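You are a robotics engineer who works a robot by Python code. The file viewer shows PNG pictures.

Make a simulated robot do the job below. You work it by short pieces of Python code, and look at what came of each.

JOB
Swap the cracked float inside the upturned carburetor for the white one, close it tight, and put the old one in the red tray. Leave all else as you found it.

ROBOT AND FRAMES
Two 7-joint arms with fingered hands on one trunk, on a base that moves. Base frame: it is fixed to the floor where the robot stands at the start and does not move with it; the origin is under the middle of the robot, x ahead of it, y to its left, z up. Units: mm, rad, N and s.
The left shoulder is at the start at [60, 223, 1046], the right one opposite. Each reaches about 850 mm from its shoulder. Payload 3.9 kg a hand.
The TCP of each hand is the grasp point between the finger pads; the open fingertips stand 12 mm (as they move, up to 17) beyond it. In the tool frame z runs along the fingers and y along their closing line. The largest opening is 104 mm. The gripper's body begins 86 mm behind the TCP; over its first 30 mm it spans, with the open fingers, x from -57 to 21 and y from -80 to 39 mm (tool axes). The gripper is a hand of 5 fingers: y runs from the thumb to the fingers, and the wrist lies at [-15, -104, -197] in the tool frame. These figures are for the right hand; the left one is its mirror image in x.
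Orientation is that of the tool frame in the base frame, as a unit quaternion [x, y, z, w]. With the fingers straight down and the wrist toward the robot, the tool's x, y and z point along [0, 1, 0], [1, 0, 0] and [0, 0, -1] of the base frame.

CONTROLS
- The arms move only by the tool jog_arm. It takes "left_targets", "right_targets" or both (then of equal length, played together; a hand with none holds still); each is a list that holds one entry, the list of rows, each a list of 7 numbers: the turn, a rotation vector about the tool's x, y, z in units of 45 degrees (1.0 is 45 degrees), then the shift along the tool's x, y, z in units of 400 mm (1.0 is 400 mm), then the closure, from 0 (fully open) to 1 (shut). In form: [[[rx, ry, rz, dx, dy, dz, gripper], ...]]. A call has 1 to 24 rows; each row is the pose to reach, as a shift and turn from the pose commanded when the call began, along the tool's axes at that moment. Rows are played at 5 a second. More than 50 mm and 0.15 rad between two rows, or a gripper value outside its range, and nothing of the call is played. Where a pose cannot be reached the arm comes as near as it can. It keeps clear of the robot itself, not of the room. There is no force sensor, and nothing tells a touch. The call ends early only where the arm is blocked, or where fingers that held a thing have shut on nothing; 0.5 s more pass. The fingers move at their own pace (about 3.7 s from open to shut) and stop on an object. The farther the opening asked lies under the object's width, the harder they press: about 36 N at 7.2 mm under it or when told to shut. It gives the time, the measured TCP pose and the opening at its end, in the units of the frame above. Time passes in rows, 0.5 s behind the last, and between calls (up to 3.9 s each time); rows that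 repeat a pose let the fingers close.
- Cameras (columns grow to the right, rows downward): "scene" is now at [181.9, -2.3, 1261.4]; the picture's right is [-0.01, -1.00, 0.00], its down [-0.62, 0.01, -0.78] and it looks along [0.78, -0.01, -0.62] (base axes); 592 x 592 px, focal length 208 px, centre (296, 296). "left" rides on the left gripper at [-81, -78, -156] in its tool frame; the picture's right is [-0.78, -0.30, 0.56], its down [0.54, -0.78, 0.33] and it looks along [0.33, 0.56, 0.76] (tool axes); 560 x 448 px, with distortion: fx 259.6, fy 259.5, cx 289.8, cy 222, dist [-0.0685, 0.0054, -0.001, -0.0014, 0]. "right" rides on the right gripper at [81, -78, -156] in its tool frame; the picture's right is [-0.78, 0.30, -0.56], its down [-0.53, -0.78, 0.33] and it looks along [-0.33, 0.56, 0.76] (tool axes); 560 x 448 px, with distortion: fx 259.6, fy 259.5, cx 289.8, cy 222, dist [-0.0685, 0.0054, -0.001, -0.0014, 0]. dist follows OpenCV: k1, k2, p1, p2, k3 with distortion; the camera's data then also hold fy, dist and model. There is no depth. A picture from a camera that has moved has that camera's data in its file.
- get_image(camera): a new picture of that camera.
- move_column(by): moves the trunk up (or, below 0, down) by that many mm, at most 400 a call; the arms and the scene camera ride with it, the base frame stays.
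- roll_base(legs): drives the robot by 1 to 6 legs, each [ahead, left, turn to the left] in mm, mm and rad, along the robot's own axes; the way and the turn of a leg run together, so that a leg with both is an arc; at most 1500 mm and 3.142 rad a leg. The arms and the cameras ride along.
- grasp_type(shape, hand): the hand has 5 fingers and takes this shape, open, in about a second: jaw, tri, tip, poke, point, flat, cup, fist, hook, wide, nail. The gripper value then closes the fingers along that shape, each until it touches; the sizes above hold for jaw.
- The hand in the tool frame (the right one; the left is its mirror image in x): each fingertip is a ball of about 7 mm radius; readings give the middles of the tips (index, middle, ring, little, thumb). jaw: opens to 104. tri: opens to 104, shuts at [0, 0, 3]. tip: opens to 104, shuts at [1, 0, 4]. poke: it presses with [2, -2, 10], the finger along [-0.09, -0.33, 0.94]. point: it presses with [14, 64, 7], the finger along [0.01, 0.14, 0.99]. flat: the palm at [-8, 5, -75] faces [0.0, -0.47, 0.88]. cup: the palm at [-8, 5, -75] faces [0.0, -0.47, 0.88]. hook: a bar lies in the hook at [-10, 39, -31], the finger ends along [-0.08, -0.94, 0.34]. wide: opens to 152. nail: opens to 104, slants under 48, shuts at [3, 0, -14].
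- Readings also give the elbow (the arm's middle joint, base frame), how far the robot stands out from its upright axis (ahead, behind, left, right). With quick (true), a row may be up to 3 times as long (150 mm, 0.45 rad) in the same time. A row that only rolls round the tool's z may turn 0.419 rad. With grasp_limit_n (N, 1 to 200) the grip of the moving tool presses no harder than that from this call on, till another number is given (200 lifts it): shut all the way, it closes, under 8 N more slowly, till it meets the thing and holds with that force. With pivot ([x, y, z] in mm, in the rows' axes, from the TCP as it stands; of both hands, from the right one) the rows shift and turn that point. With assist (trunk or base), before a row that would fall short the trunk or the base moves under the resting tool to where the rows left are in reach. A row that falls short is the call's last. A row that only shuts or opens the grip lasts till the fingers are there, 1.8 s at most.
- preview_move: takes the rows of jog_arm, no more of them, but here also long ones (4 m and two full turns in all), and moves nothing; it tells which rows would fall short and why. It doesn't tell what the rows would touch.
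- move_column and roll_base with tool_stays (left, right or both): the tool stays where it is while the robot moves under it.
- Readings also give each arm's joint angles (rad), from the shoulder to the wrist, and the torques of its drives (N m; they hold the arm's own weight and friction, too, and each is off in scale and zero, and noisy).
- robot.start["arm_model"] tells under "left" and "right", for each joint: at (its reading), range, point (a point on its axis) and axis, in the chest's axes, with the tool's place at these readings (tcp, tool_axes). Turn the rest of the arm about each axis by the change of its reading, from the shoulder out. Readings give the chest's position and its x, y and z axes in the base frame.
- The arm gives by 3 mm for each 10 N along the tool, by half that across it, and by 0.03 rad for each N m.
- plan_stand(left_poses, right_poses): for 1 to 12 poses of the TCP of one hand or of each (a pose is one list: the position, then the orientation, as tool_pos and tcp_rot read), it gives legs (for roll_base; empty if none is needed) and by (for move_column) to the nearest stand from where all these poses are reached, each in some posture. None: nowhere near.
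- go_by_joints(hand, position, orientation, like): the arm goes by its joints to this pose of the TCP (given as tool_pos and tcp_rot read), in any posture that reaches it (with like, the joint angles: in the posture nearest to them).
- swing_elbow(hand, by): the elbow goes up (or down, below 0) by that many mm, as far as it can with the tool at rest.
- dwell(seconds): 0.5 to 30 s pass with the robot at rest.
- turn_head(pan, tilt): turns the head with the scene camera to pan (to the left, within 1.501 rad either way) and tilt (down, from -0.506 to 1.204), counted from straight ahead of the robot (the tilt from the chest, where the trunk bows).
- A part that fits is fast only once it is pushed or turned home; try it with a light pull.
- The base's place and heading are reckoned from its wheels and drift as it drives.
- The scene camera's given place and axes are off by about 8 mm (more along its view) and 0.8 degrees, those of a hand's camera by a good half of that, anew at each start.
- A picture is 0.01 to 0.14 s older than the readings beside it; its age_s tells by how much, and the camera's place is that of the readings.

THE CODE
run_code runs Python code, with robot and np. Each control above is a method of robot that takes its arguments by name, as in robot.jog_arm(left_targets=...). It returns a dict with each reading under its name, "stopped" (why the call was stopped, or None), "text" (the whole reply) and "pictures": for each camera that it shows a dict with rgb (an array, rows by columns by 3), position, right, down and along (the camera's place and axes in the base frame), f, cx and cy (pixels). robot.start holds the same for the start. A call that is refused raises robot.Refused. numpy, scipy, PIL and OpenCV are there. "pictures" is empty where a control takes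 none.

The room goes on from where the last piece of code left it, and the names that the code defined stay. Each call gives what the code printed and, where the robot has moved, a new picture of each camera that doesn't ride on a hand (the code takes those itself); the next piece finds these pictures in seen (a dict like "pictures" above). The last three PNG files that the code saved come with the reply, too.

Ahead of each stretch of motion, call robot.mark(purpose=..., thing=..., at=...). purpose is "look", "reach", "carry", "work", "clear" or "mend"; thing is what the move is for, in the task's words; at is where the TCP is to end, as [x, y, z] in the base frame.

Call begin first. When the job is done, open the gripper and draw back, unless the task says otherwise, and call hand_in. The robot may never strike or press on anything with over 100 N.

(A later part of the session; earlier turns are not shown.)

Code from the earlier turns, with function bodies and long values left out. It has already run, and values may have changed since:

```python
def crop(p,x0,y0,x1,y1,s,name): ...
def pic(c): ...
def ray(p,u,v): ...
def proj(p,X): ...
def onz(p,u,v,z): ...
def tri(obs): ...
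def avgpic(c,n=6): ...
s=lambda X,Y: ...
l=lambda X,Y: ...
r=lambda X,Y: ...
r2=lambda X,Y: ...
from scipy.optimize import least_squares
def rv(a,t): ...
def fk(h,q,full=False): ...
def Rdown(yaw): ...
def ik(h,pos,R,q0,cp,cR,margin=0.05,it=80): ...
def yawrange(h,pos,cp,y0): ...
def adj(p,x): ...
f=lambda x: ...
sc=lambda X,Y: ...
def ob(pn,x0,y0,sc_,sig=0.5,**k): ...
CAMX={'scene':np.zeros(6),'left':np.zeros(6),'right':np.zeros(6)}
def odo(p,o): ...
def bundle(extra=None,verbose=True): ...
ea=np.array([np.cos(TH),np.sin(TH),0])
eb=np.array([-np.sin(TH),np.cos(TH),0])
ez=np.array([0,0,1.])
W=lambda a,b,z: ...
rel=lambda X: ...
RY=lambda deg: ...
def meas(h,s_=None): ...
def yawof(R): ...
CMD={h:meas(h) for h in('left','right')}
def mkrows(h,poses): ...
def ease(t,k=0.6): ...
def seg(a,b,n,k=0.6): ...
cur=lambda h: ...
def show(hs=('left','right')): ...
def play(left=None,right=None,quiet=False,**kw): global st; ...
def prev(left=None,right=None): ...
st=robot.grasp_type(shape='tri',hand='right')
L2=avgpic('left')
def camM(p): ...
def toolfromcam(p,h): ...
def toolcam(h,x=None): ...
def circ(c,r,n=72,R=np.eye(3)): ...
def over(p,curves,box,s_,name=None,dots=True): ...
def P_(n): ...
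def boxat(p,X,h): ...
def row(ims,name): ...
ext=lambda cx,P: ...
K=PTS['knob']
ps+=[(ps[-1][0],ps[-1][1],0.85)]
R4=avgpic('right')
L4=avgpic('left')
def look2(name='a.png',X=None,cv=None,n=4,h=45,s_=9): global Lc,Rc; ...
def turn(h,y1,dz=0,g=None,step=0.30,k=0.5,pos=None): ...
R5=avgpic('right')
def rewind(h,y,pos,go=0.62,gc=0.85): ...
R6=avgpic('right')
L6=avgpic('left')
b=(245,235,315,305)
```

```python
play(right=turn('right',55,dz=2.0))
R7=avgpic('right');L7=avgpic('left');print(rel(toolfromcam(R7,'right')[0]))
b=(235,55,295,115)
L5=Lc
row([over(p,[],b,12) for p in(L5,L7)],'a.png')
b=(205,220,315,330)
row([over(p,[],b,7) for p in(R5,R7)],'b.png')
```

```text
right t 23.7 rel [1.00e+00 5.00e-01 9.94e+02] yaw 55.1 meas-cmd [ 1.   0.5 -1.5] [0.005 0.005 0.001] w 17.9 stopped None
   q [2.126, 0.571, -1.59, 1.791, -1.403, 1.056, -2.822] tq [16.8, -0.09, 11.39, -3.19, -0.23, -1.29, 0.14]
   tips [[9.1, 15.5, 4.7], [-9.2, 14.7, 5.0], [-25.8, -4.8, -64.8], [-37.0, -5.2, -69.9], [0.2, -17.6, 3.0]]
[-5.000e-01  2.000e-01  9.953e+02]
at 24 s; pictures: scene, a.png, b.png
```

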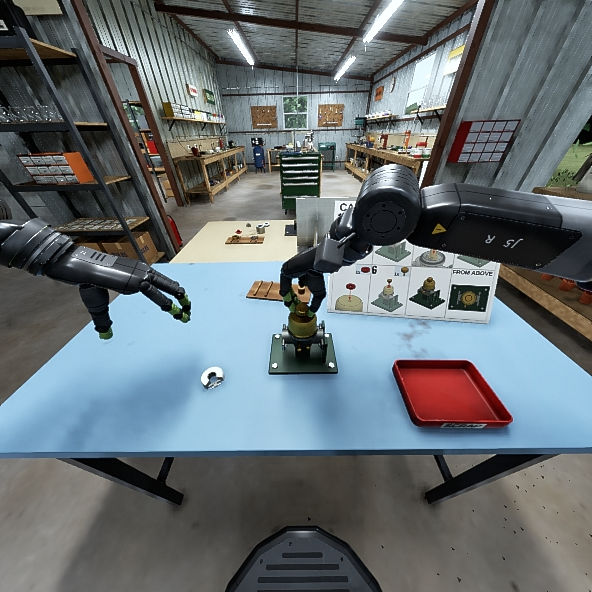

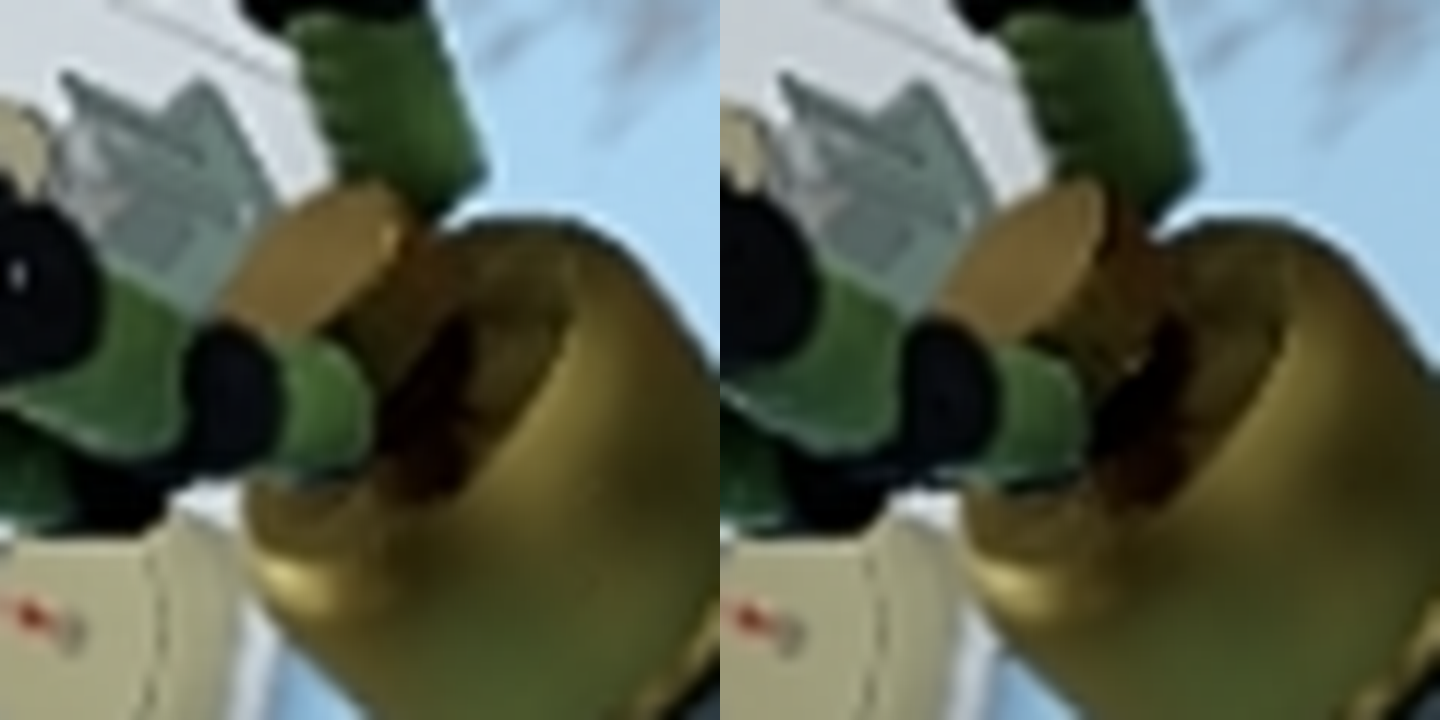

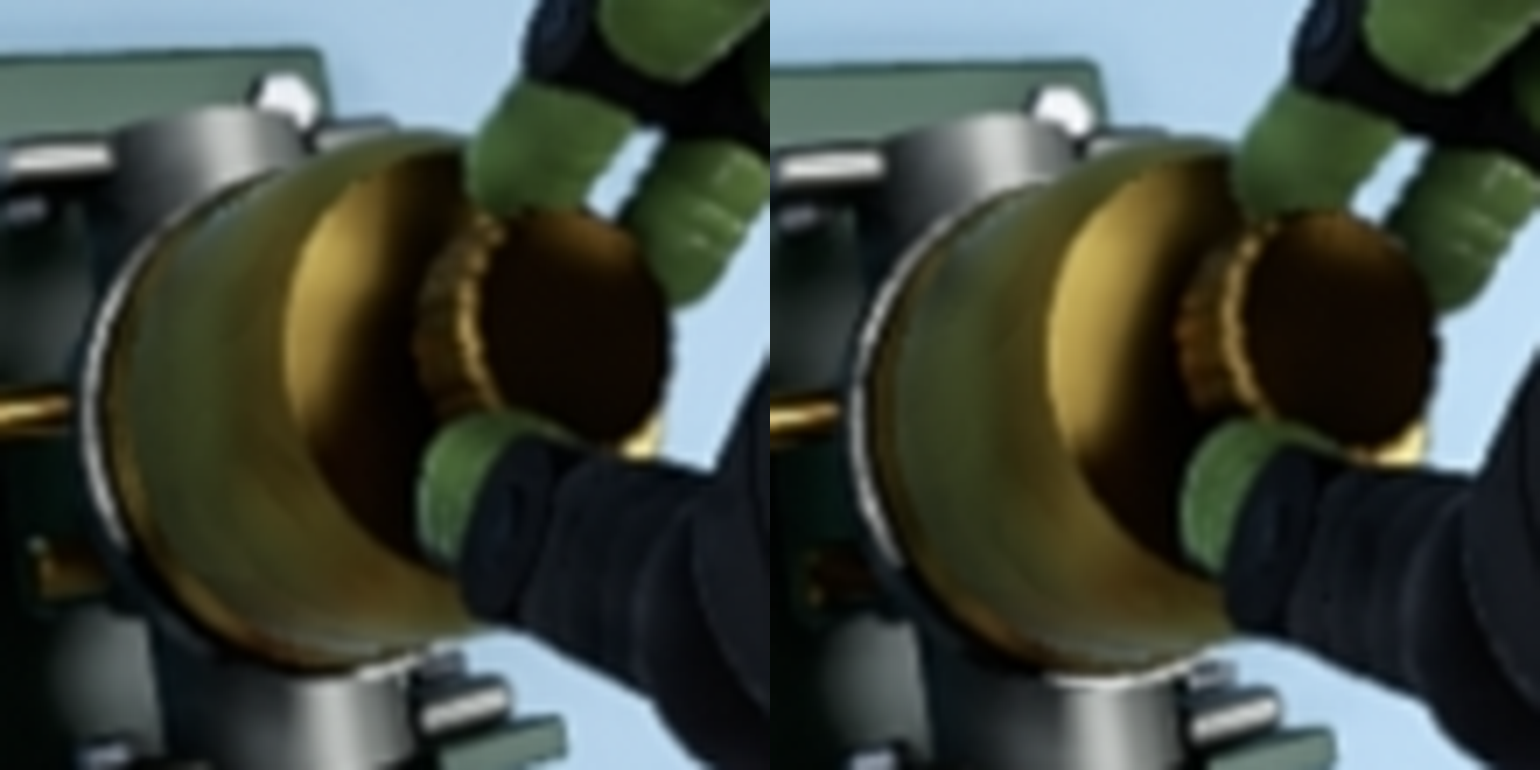

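```python
from scipy import ndimage as ndi
def shift_est(A,B,mask,d0=(0,0)):
    A=ndi.gaussian_filter(A.astype(float),(0.7,0.7,0));B=ndi.gaussian_filter(B.astype(float),(0.7,0.7,0));yy,xx=np.nonzero(mask)
    a=A[yy,xx]
    Bs=[ndi.spline_filter(B[...,c]) for c in range(3)]
    def f(x):
        b=np.stack([ndi.map_coordinates(Bs[c],[yy+x[1],xx+x[0]],prefilter=False) for c in range(3)],1)
        return (b*x[2]-a).ravel()
    return least_squares(f,[d0[0],d0[1],1],loss='soft_l1',f_scale=5,diff_step=None).x[:2]
def mbox(x0,y0,x1,y1,shape=(448,560)):
    m=np.zeros(shape,bool);m[y0:y1,x0:x1]=1;return m
def rise(La,Lb):
    s0=shift_est(La['rgb'],Lb['rgb'],mbox(280,100,350,190))
    s1=shift_est(La['rgb'],Lb['rgb'],mbox(255,71,268,82))
    up=proj(L2,K+ez)[0]-proj(L2,K)[0]
    return round(float((s1-s0)@up/(up@up)),2),(s1-s0).round(2)
print(rise(L5,L7))
ENDS=[(L5,R5),(L7,R7)]
def stroke(z0,dz):
    if play(right=rewind('right',-100,W(0,0,z0)),quiet=True):return
    play(right=turn('right',55,dz=dz))
    ENDS.append((avgpic('left'),avgpic('right')))
    print('rise',rise(ENDS[-2][0],ENDS[-1][0]),rise(ENDS[0][0],ENDS[-1][0]),rel(toolfromcam(ENDS[-1][1],'right')[0]))
    row([over(ENDS[-1][0],[],(235,55,295,115),12),over(ENDS[-1][1],[],(205,220,315,330),7)],'a.png')
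stroke(993.5,2.5)
```

```text
(0.46, array([-0.41, -0.09]))
right t 31.6 rel [-1.000e-01 -3.000e-01  9.945e+02] yaw 54.8 meas-cmd [-0.1 -0.3 -1.5] [ 0.     0.    -0.003] w 19.2 stopped None
   q [2.126, 0.569, -1.587, 1.796, -1.412, 1.065, -2.813] tq [18.44, 0.47, 12.56, -3.88, -0.46, -1.01, 0.03]
   tips [[7.6, 15.8, 3.6], [-10.0, 16.1, 4.9], [-24.7, -3.8, -66.2], [-37.0, -5.4, -70.6], [0.4, -18.1, 2.3]]
rise (-0.03, array([ 0.53, -0.44])) (0.48, array([-0.04, -0.44])) [1.000e-01 1.100e+00 9.933e+02]
at 32 s; pictures: scene, a.png
```

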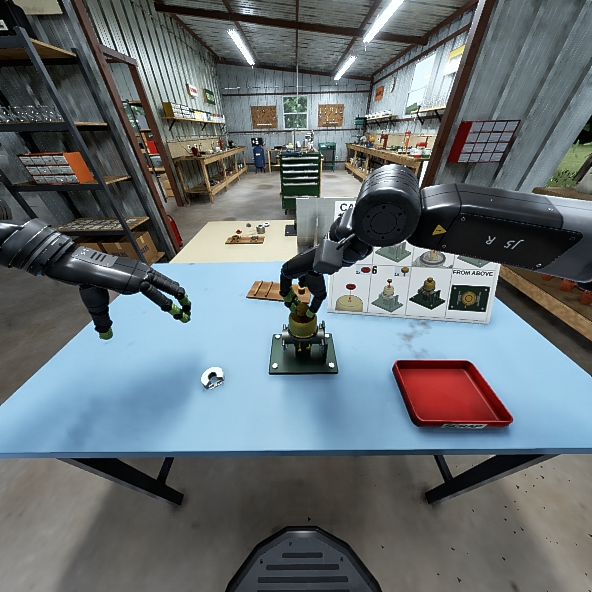

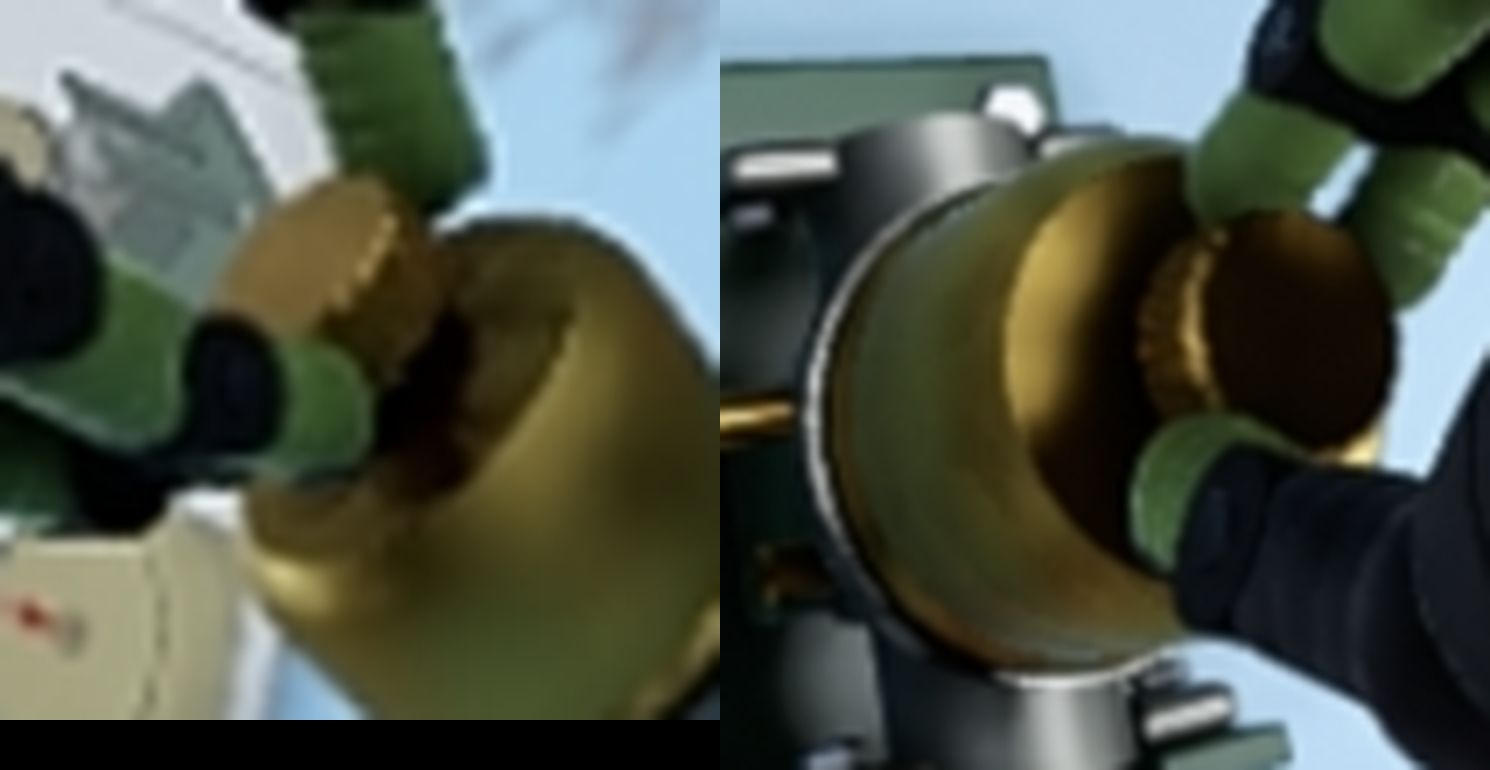

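```python
stroke(994,2.5)
```

```text
right t 39.6 rel [-8.000e-01  8.000e-01  9.958e+02] yaw 55.1 meas-cmd [-0.8  0.8 -0.7] [0.001 0.004 0.001] w 18.8 stopped None
   q [2.122, 0.571, -1.581, 1.792, -1.408, 1.066, -2.819] tq [18.78, 0.53, 12.4, -3.67, -0.33, -1.18, 0.2]
   tips [[9.2, 14.7, 3.9], [-9.1, 14.3, 3.5], [-25.5, -4.9, -65.3], [-37.0, -5.6, -69.7], [0.4, -17.8, 3.1]]
rise (1.25, array([-0.95, -0.39])) (1.41, array([-0.65, -0.8 ])) [-9.000e-01 -2.000e-01  9.938e+02]
at 40 s; pictures: scene, a.png
```

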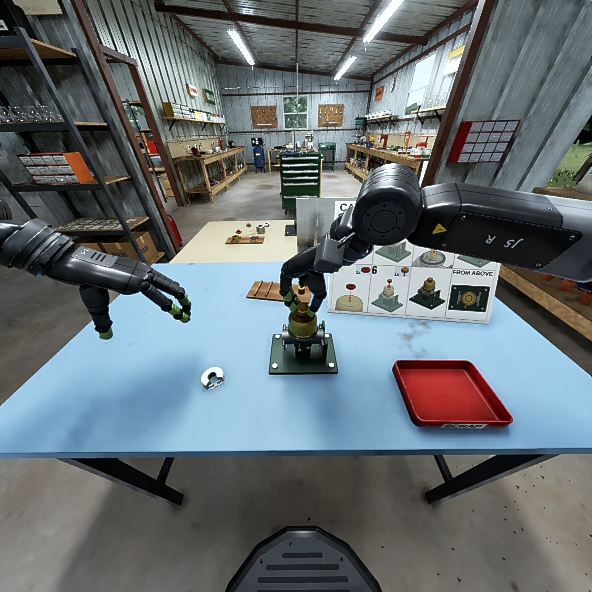

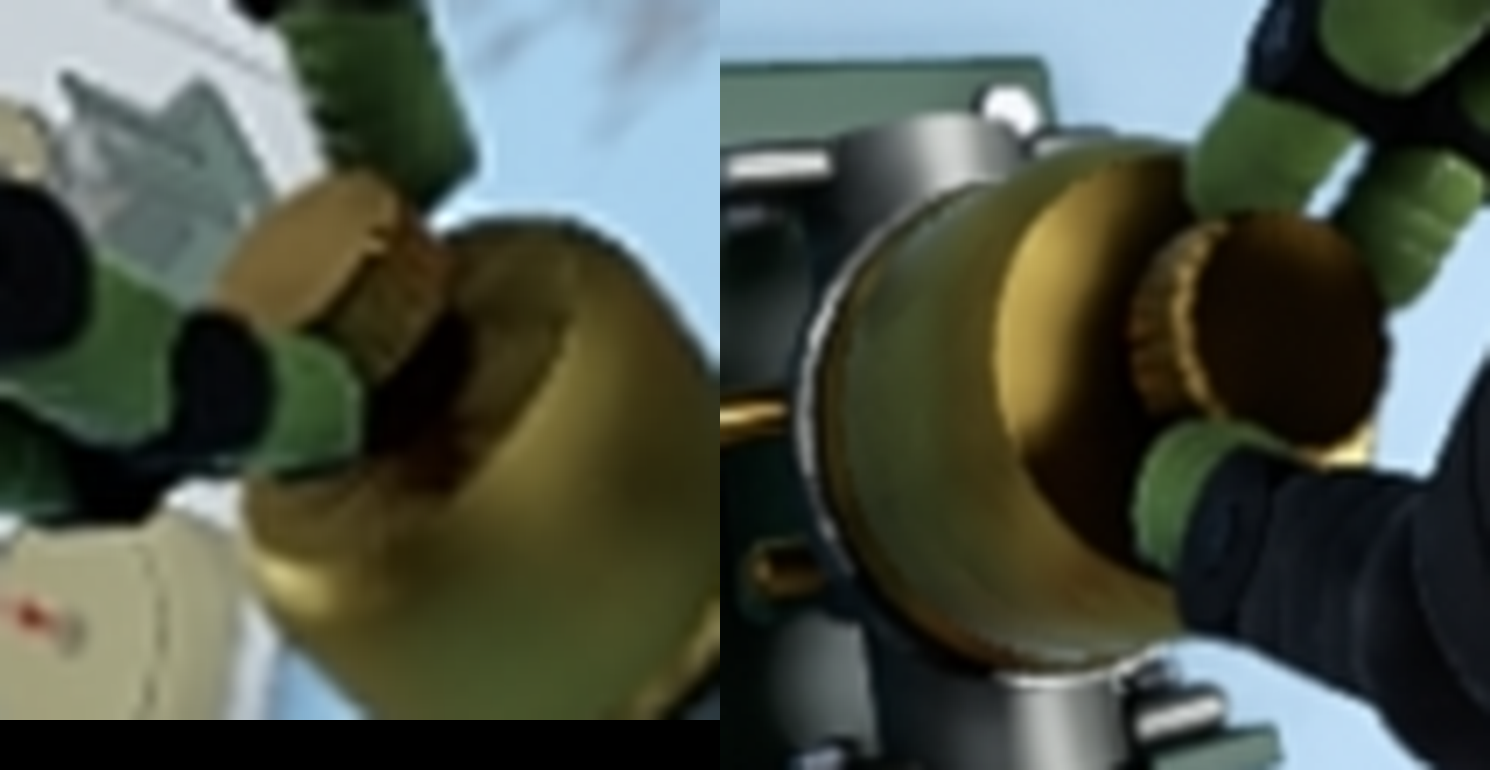

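```python
stroke(994.5,3)
```

```text
right t 47.5 rel [-4.000e-01 -1.800e+00  9.968e+02] yaw 55.2 meas-cmd [-0.4 -1.8 -0.7] [ 0.008 -0.001  0.003] w 18.7 stopped None
   q [2.126, 0.572, -1.583, 1.794, -1.412, 1.061, -2.82] tq [16.51, -1.45, 11.44, -2.95, 0.09, -1.43, 0.18]
   tips [[9.2, 16.5, 4.1], [-9.2, 15.8, 2.6], [-25.2, -3.5, -65.6], [-36.7, -6.2, -70.1], [0.7, -17.1, 2.0]]
rise (0.12, array([ 0.14, -0.24])) (1.66, array([-0.68, -1.03])) [-3.000e-01 -6.000e-01  9.958e+02]
at 48 s; pictures: scene, a.png
```

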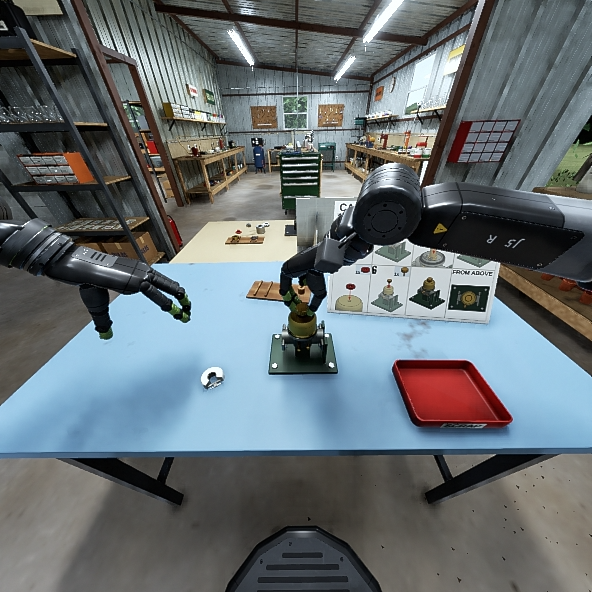

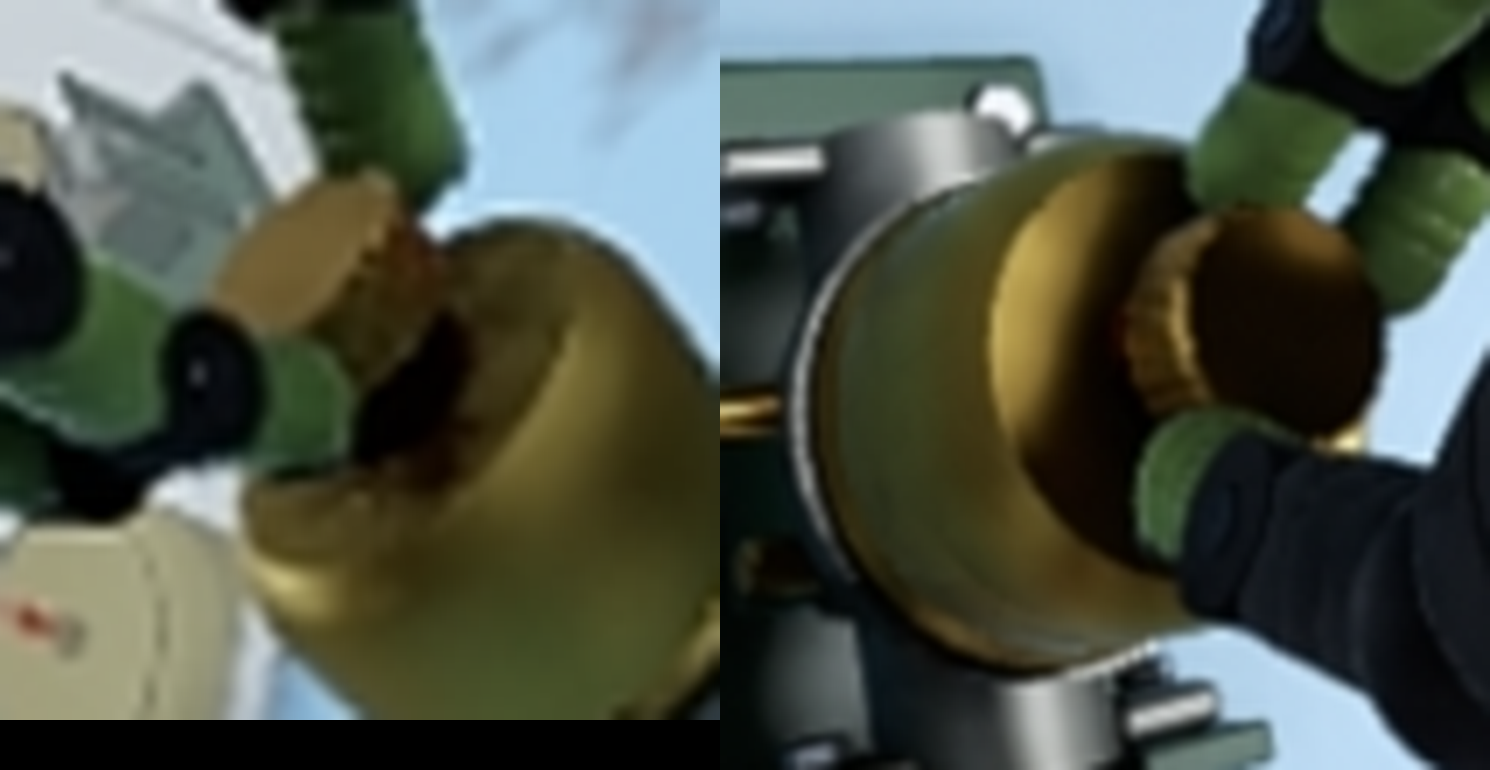

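```python
stroke(995,3)
```

```text
right t 55.2 rel [ -1.4  -1.2 997.3] yaw 55.3 meas-cmd [-1.4 -1.2 -0.7] [0.    0.002 0.005] w 19.6 stopped None
   q [2.133, 0.571, -1.585, 1.789, -1.398, 1.068, -2.827] tq [17.56, -0.71, 12.32, -3.12, 0.11, -1.38, 0.22]
   tips [[8.8, 16.7, 3.4], [-9.9, 15.4, 3.5], [-25.1, -4.0, -66.2], [-36.7, -4.4, -71.5], [-0.2, -16.5, 2.5]]
rise (0.6, array([-0.28, -0.34])) (2.24, array([-0.88, -1.42])) [ 2.000e-01 -1.100e+00  9.964e+02]
at 55 s; pictures: scene, a.png
```

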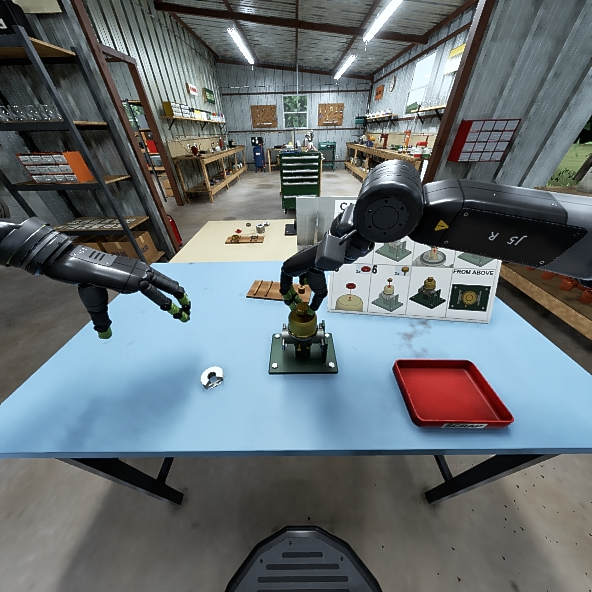

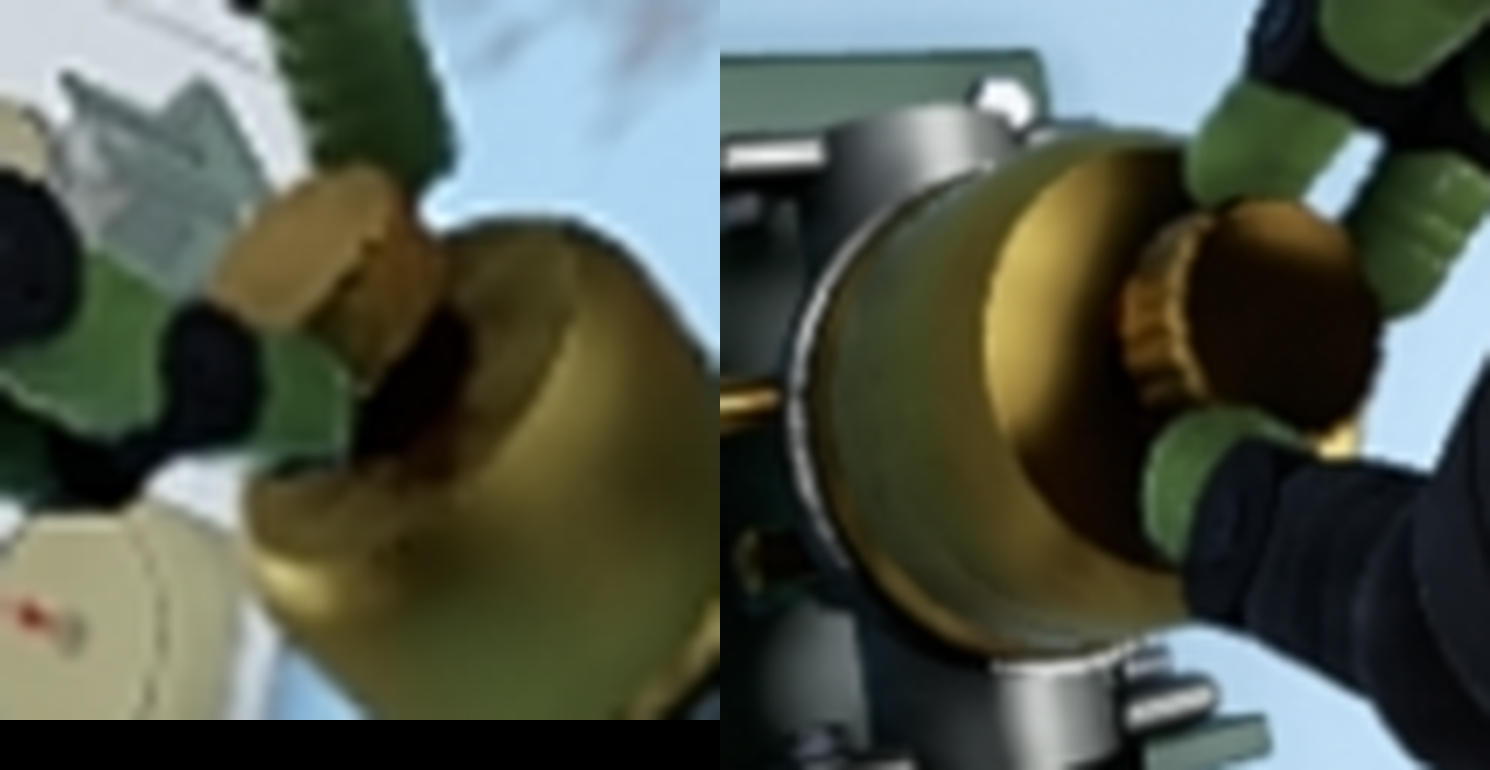

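```python
stroke(994.8,2.8)
```

```text
right t 62.7 rel [-1.00e-01 -7.00e-01  9.95e+02] yaw 55.0 meas-cmd [-0.1 -0.7 -2.6] [ 0.002 -0.    -0.001] w 19.9 stopped None
   q [2.135, 0.569, -1.593, 1.792, -1.403, 1.059, -2.817] tq [17.82, -1.47, 13.21, -3.55, -0.12, -1.47, 0.22]
   tips [[9.4, 16.2, 2.9], [-10.0, 15.2, 3.4], [-25.3, -4.4, -66.0], [-37.5, -5.4, -69.8], [0.8, -18.1, 1.5]]
rise (0.41, array([-0.23, -0.2 ])) (2.57, array([-1.02, -1.62])) [-3.000e-01 -1.200e+00  9.961e+02]
at 63 s; pictures: scene, a.png
```

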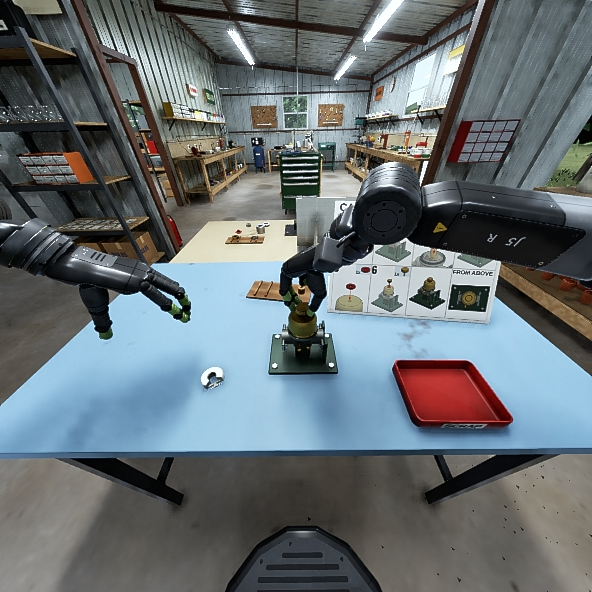

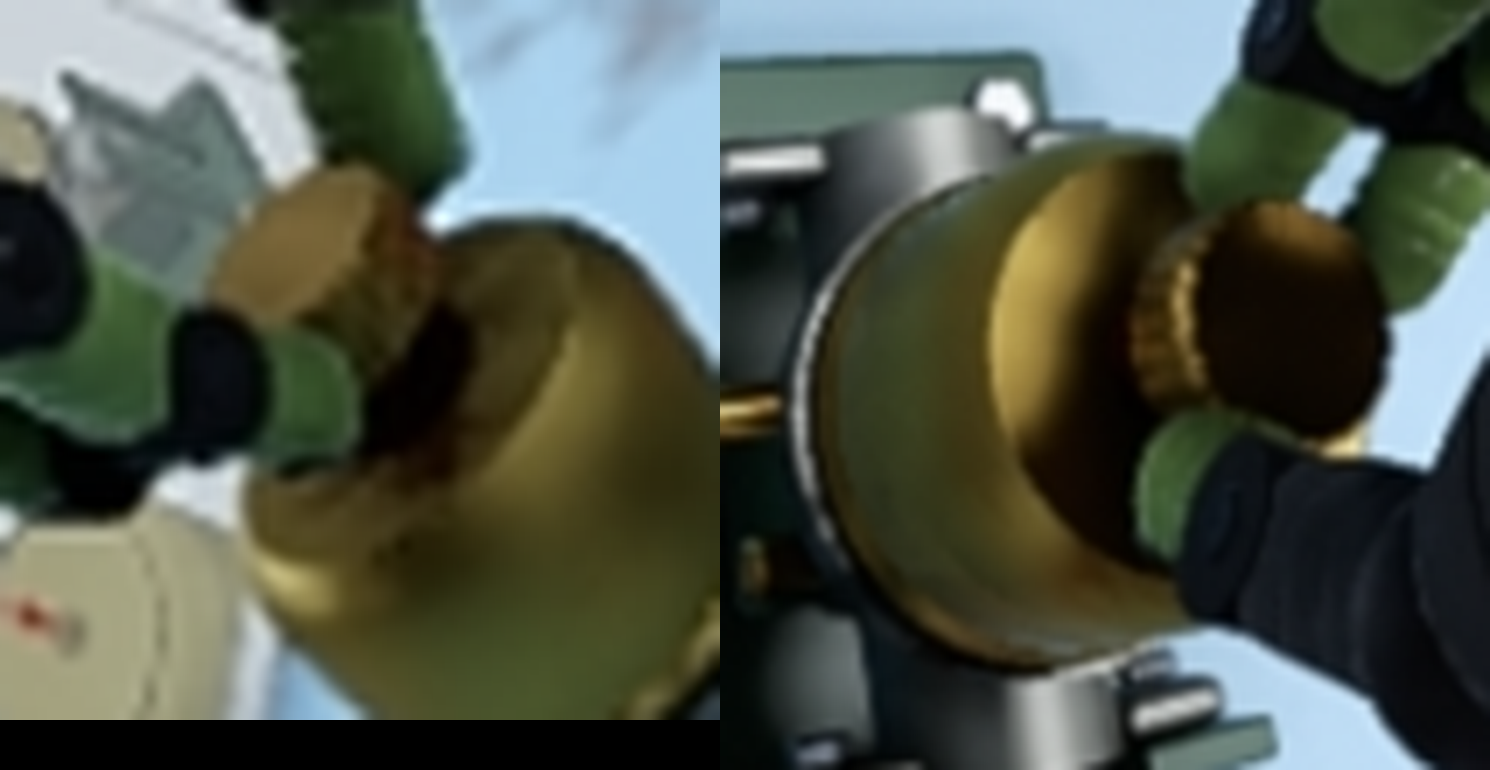

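```python
stroke(995.2,2.8)
```

```text
right t 70.2 rel [  0.   -1.5 996.7] yaw 55.0 meas-cmd [ 0.  -1.5 -1.3] [ 0.008 -0.003 -0.001] w 17.4 stopped None
   q [2.135, 0.574, -1.59, 1.798, -1.407, 1.058, -2.817] tq [17.97, -0.94, 13.31, -2.62, 0.3, -1.45, 0.25]
   tips [[9.6, 16.1, 3.9], [-8.7, 15.2, 3.7], [-25.9, -4.8, -66.2], [-38.0, -5.0, -70.3], [0.4, -17.5, 2.6]]
rise (0.24, array([ 0.01, -0.24])) (2.97, array([-1.24, -1.81])) [-9.000e-01  5.000e-01  9.968e+02]
at 70 s; pictures: scene, a.png
```

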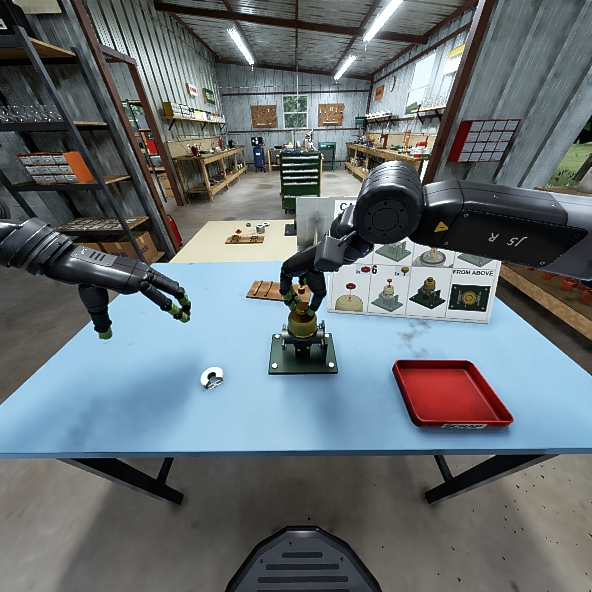

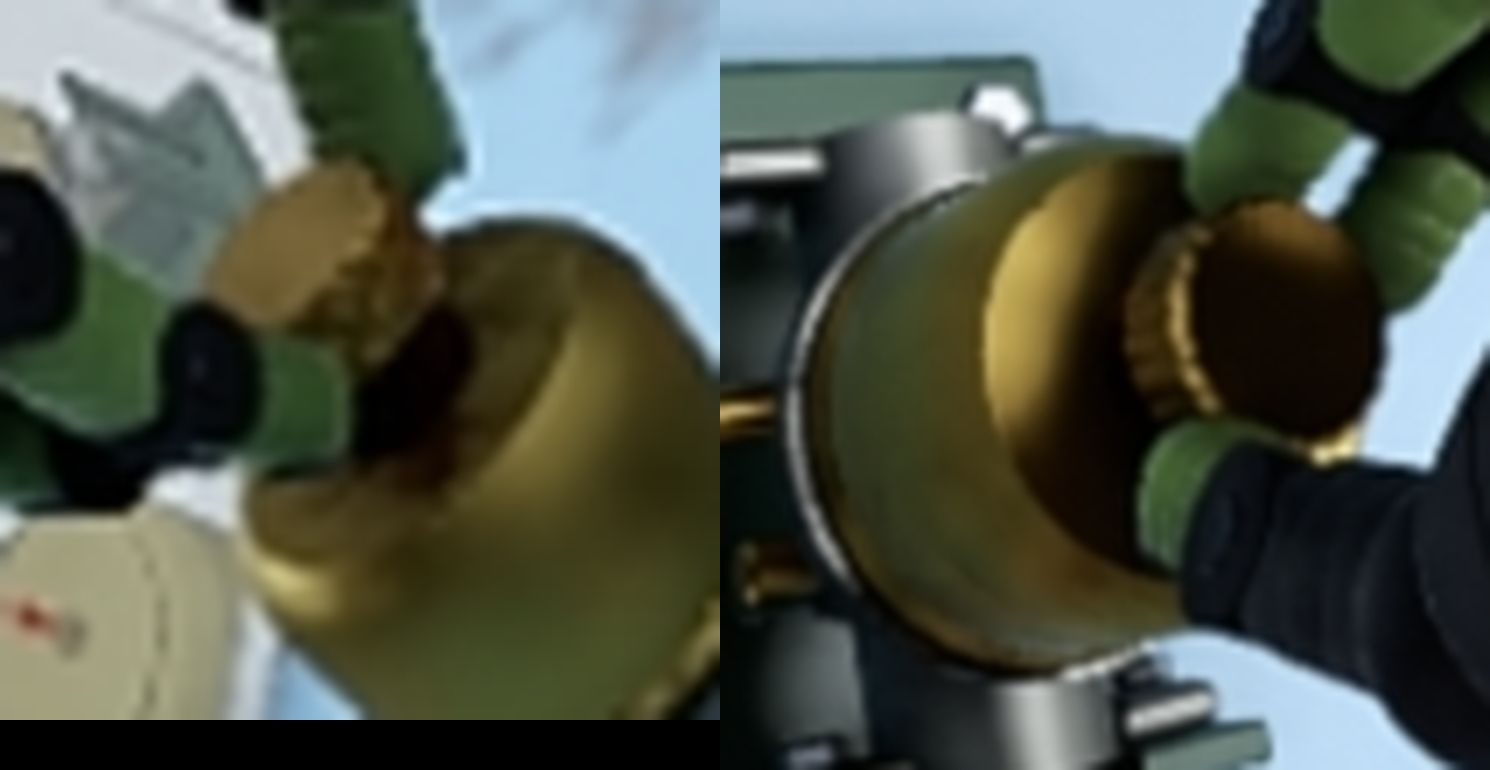

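```python
def more(nmax):
    for i in range(nmax):
        n=len(ENDS)
        stroke(995.2+0.43*(n-7),2.8)
        if st['stopped'] or len(ENDS)==n:break
        tot=rise(ENDS[0][0],ENDS[-1][0])[0];print('n',len(ENDS),'total',tot,'expected',0.43*n)
        if abs(tot-0.43*n)>0.6:break
more(2)
```

```text
right t 79.1 rel [-3.000e-01 -1.400e+00  9.977e+02] yaw 55.1 meas-cmd [-0.3 -1.4 -0.7] [-0.002  0.     0.001] w 17.7 stopped None
   q [2.142, 0.572, -1.6, 1.792, -1.396, 1.058, -2.822] tq [17.43, 1.4, 10.77, -4.28, -0.72, -0.54, -0.04]
   tips [[8.3, 16.2, 4.1], [-9.4, 16.0, 4.1], [-25.5, -4.9, -65.1], [-37.0, -5.5, -71.3], [0.3, -16.5, 2.3]]
rise (0.56, array([-0.1 , -0.46])) (3.41, array([-1.44, -2.08])) [-1.300e+00 -7.000e-01  9.961e+02]
n 9 total 3.41 expected 3.44
right t 87.0 rel [-7.e-01 -3.e-01  1.e+03] yaw 55.1 meas-cmd [-0.7 -0.3  1.1] [0.005 0.005 0.001] w 19.3 stopped None
   q [2.131, 0.571, -1.581, 1.789, -1.398, 1.068, -2.822] tq [15.91, 0.42, 9.87, -2.51, -0.11, -0.64, 0.19]
   tips [[8.9, 16.7, 4.7], [-9.1, 15.6, 3.2], [-24.4, -5.2, -65.0], [-36.9, -5.9, -70.0], [0.8, -18.1, 2.7]]
rise (3.44, array([-1.69, -1.88])) (6.61, array([-2.86, -3.96])) [-1.7e+00  2.0e-01  1.0e+03]
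n 10 total 6.61 expected 3.87
at 87 s; pictures: scene, a.png
```

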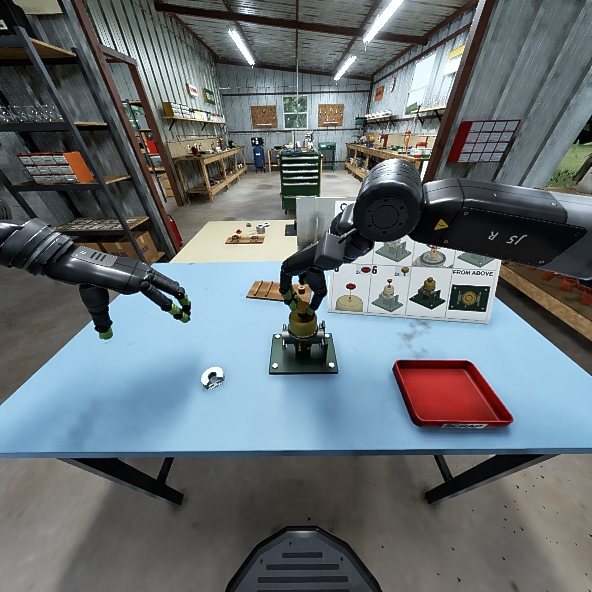

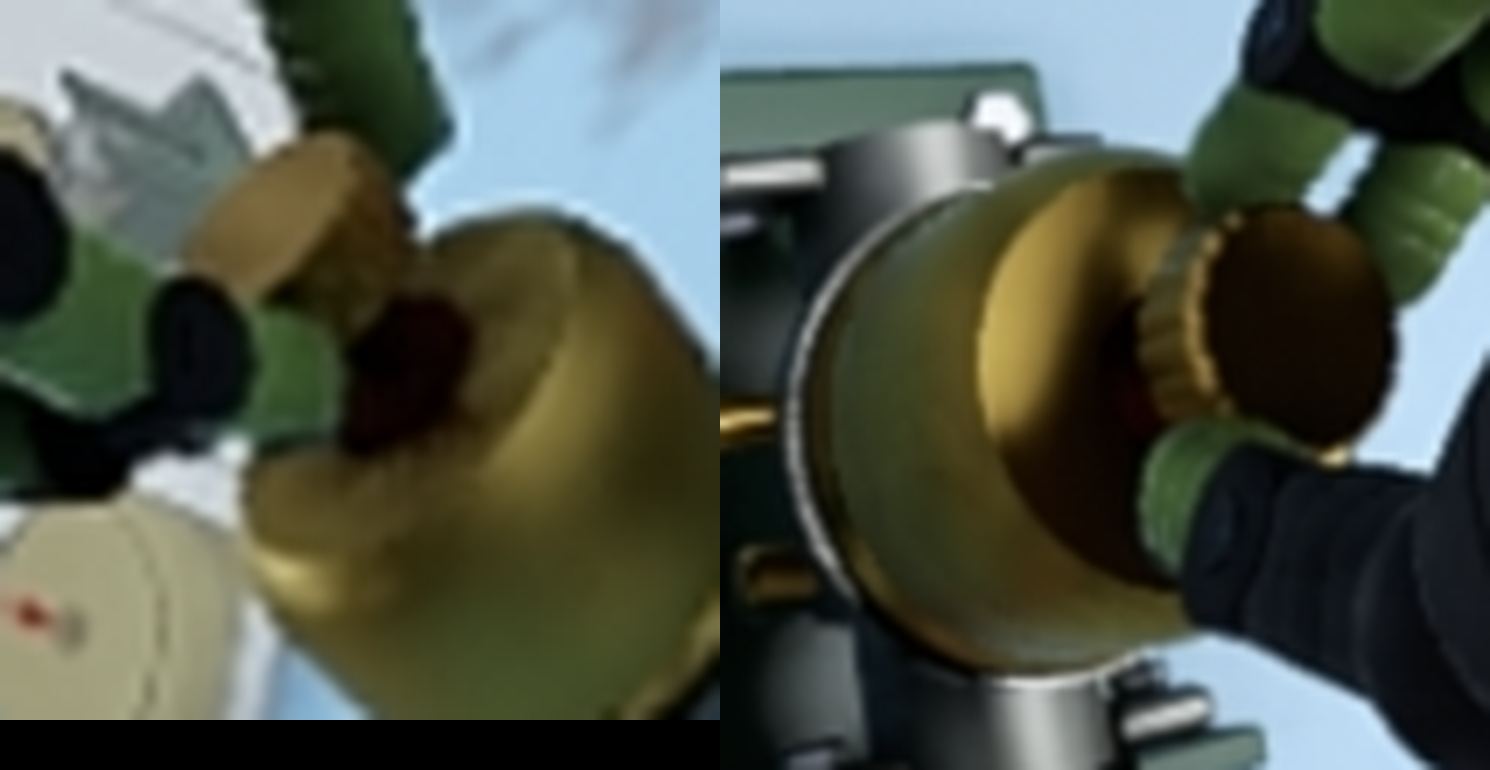

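```python
SCREW_FREE=cur('right');print(rel(SCREW_FREE[0]))
robot.mark(purpose='carry',thing='thumb screw of the carburetor',at=W(0,0,1027).round().tolist())
p,R,g=cur('right')
play(right=seg(cur('right'),(p+28*ez,R,g),7))
L8=avgpic('left');R8=avgpic('right');S8=avgpic('scene')
row([over(L8,[],(215,35,305,125),9),over(R8,[],(195,220,315,340),7)],'a.png')
crop(S8,270,260,340,350,10,'b.png')
```

```text
[  0.    0.  998.9]
STOPPED time_s: 88.8
left_tool_pos: [689.9, 154.5, 1010.7]
left_tcp_rot: [0.939, 0.344, 0.0, -0.001]
left_width: 103.4
left_shape: jaw
left_fingertips: [[-6.0, 57.9, 3.3], [11.3, 59.2, 4.0], [27.6, 60.2, -0.4], [43.6, 57.5, -18.9], [0.1, -58.6, 2.2]]
left_joint angles: [1.655, 1.129, -0.911, 1.847, 1.984, -1.55, -0.403]
left_joint torques: [9.55, 1.07, 6.95, -0.41, 0.31, 0.76, 0.07]
left_elbow: [390.0, 318.6, 1045.5]
right_tool_pos: [832.4, -74.8, 1027.1]
right_tcp_rot: [0.129, 0.992, 0.001, -0.002]
right_width: 13.3
right_shape: tri
right_fingertips: [[9.2, 13.8, 4.1], [-8.7, 15.2, 3.7], [-25.3, -7.0, -56.4], [-35.8, -7.7, -61.5], [-0.3, -15.4, 2.7]]
right_joint angles: [2.178, 0.557, -1.566, 1.742, -1.339, 1.107, -2.848]
right_joint torques: [16.03, -0.5, 9.41, -3.3, -0.03, -0.43, 0.06]
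right_elbow: [807.0, -477.4, 1167.6]
right joints allow a turn about the tool's z of: [2.793, 0.0]
trunk travel left (down, up): [-171.0, 220.0]
robot x, y, heading: [371.5, -234.9, 0.355]
stands out: [555.0, 425.0, 590.0, 440.0]
chest position: [390.3, -228.5, 1053.9]
chest axes: [[0.9224, 0.3447, -0.174], [-0.3502, 0.9367, -0.001], [0.1627, 0.0619, 0.9847]]
head pan, tilt: [-0.014, 0.494]
stopped in row 7 (right hand): the held thing left the tool; the commanded pose is now the measured one
right t 88.8 rel [-1.5000e+00 -3.0000e-01  1.0271e+03] yaw 54.8 meas-cmd [-1.5 -0.3  0.2] [ 0.002  0.004 -0.003] w 13.3 stopped stopped in row 7 (right hand): the held thing left the tool; the commanded pose is now the measured one
   q [2.178, 0.557, -1.566, 1.742, -1.339, 1.107, -2.848] tq [16.03, -0.5, 9.41, -3.3, -0.03, -0.43, 0.06]
   tips [[9.2, 13.8, 4.1], [-8.7, 15.2, 3.7], [-25.3, -7.0, -56.4], [-35.8, -7.7, -61.5], [-0.3, -15.4, 2.7]]
at 90 s; pictures: scene, a.png, b.png
```

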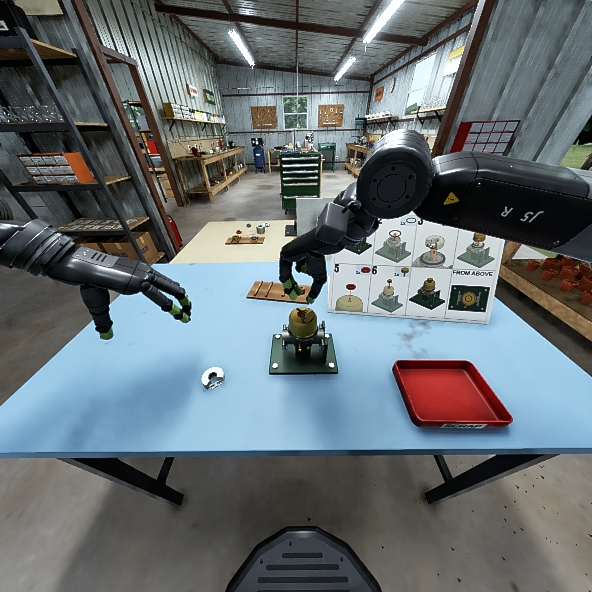

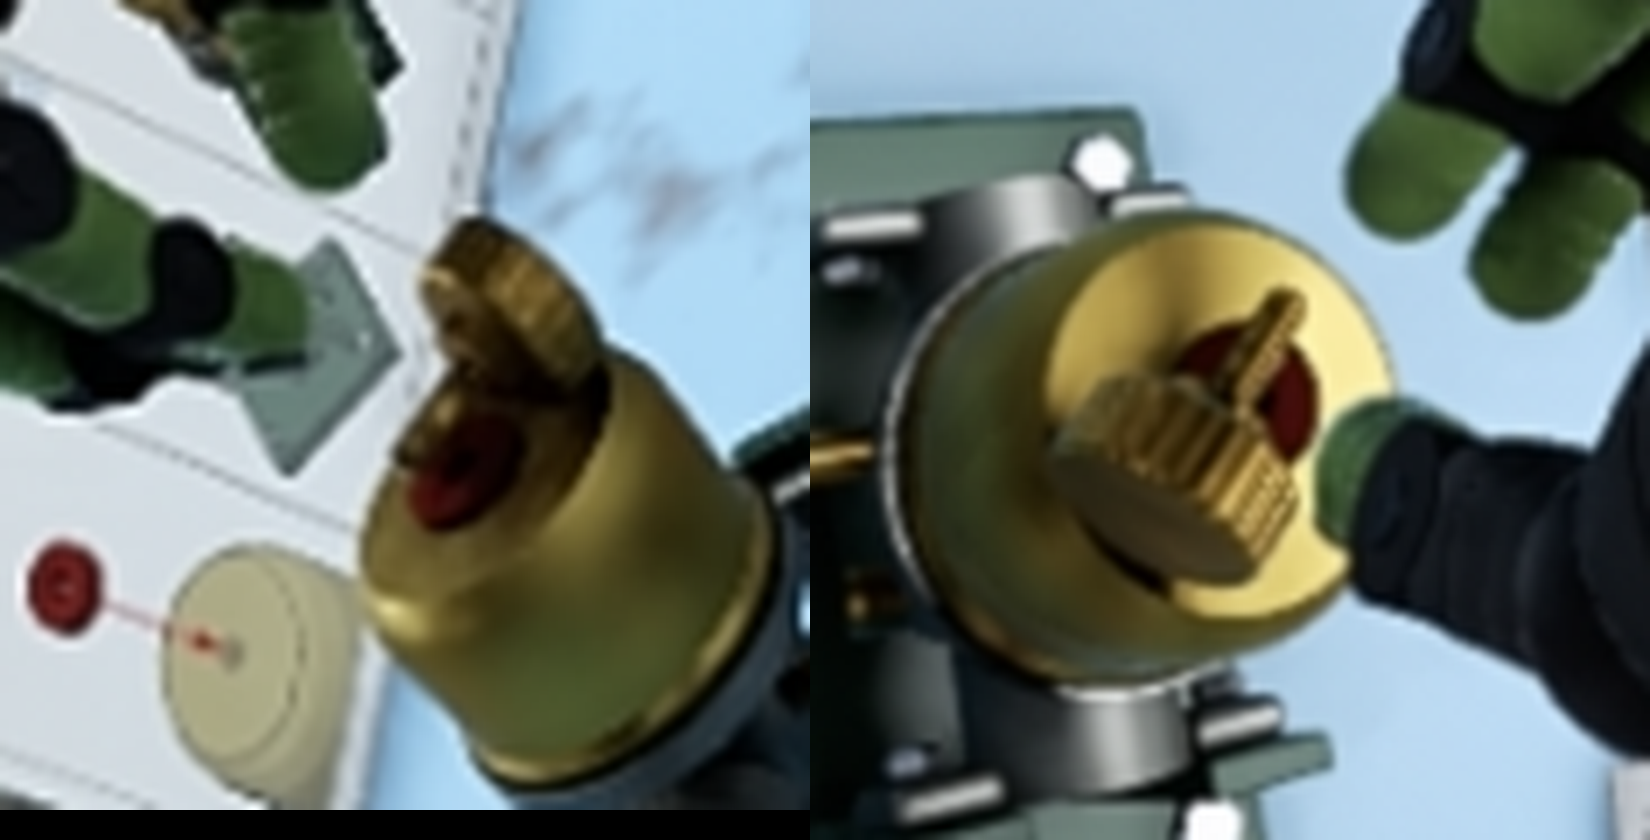

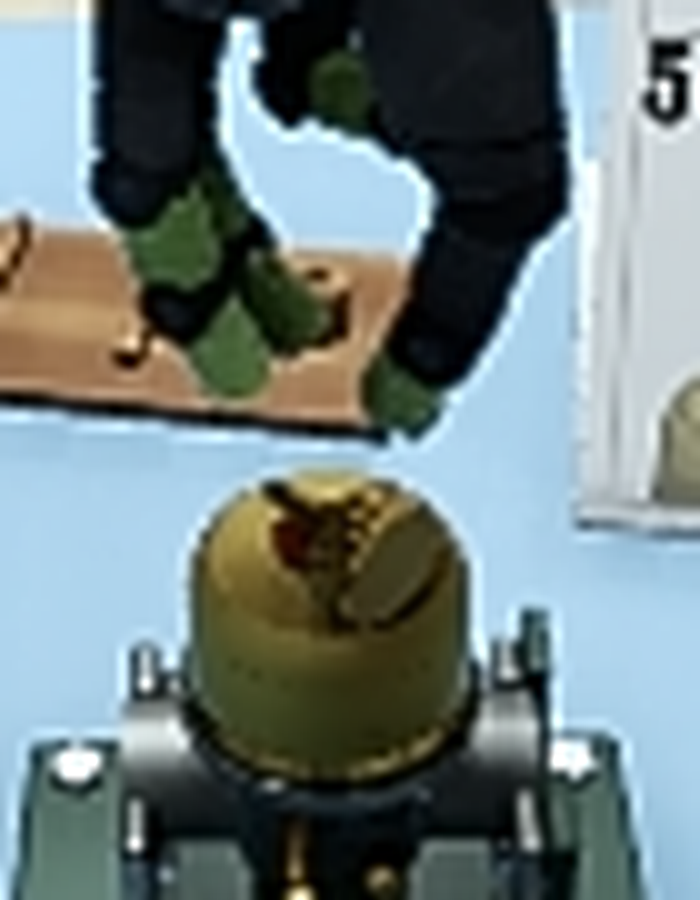

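```python
L9=avgpic('left',10);R9=avgpic('right',10);S9=avgpic('scene',10)
def gam(p,g=0.6):
    q=dict(p);q['rgb']=(255*(p['rgb']/255.)**g).astype(np.uint8);return q
over(gam(L9),[],(245,50,305,110),18,'a.png');over(gam(R9),[],(220,245,285,315),16,'b.png');over(gam(S9),[],(283,300,323,340),24,'c.png')
print(np.abs(R9['rgb'].astype(int)-R8['rgb'])[245:315,220:285].mean())
```

```text
1.2506227106227106
at 90 s; pictures: a.png, b.png, c.png
```

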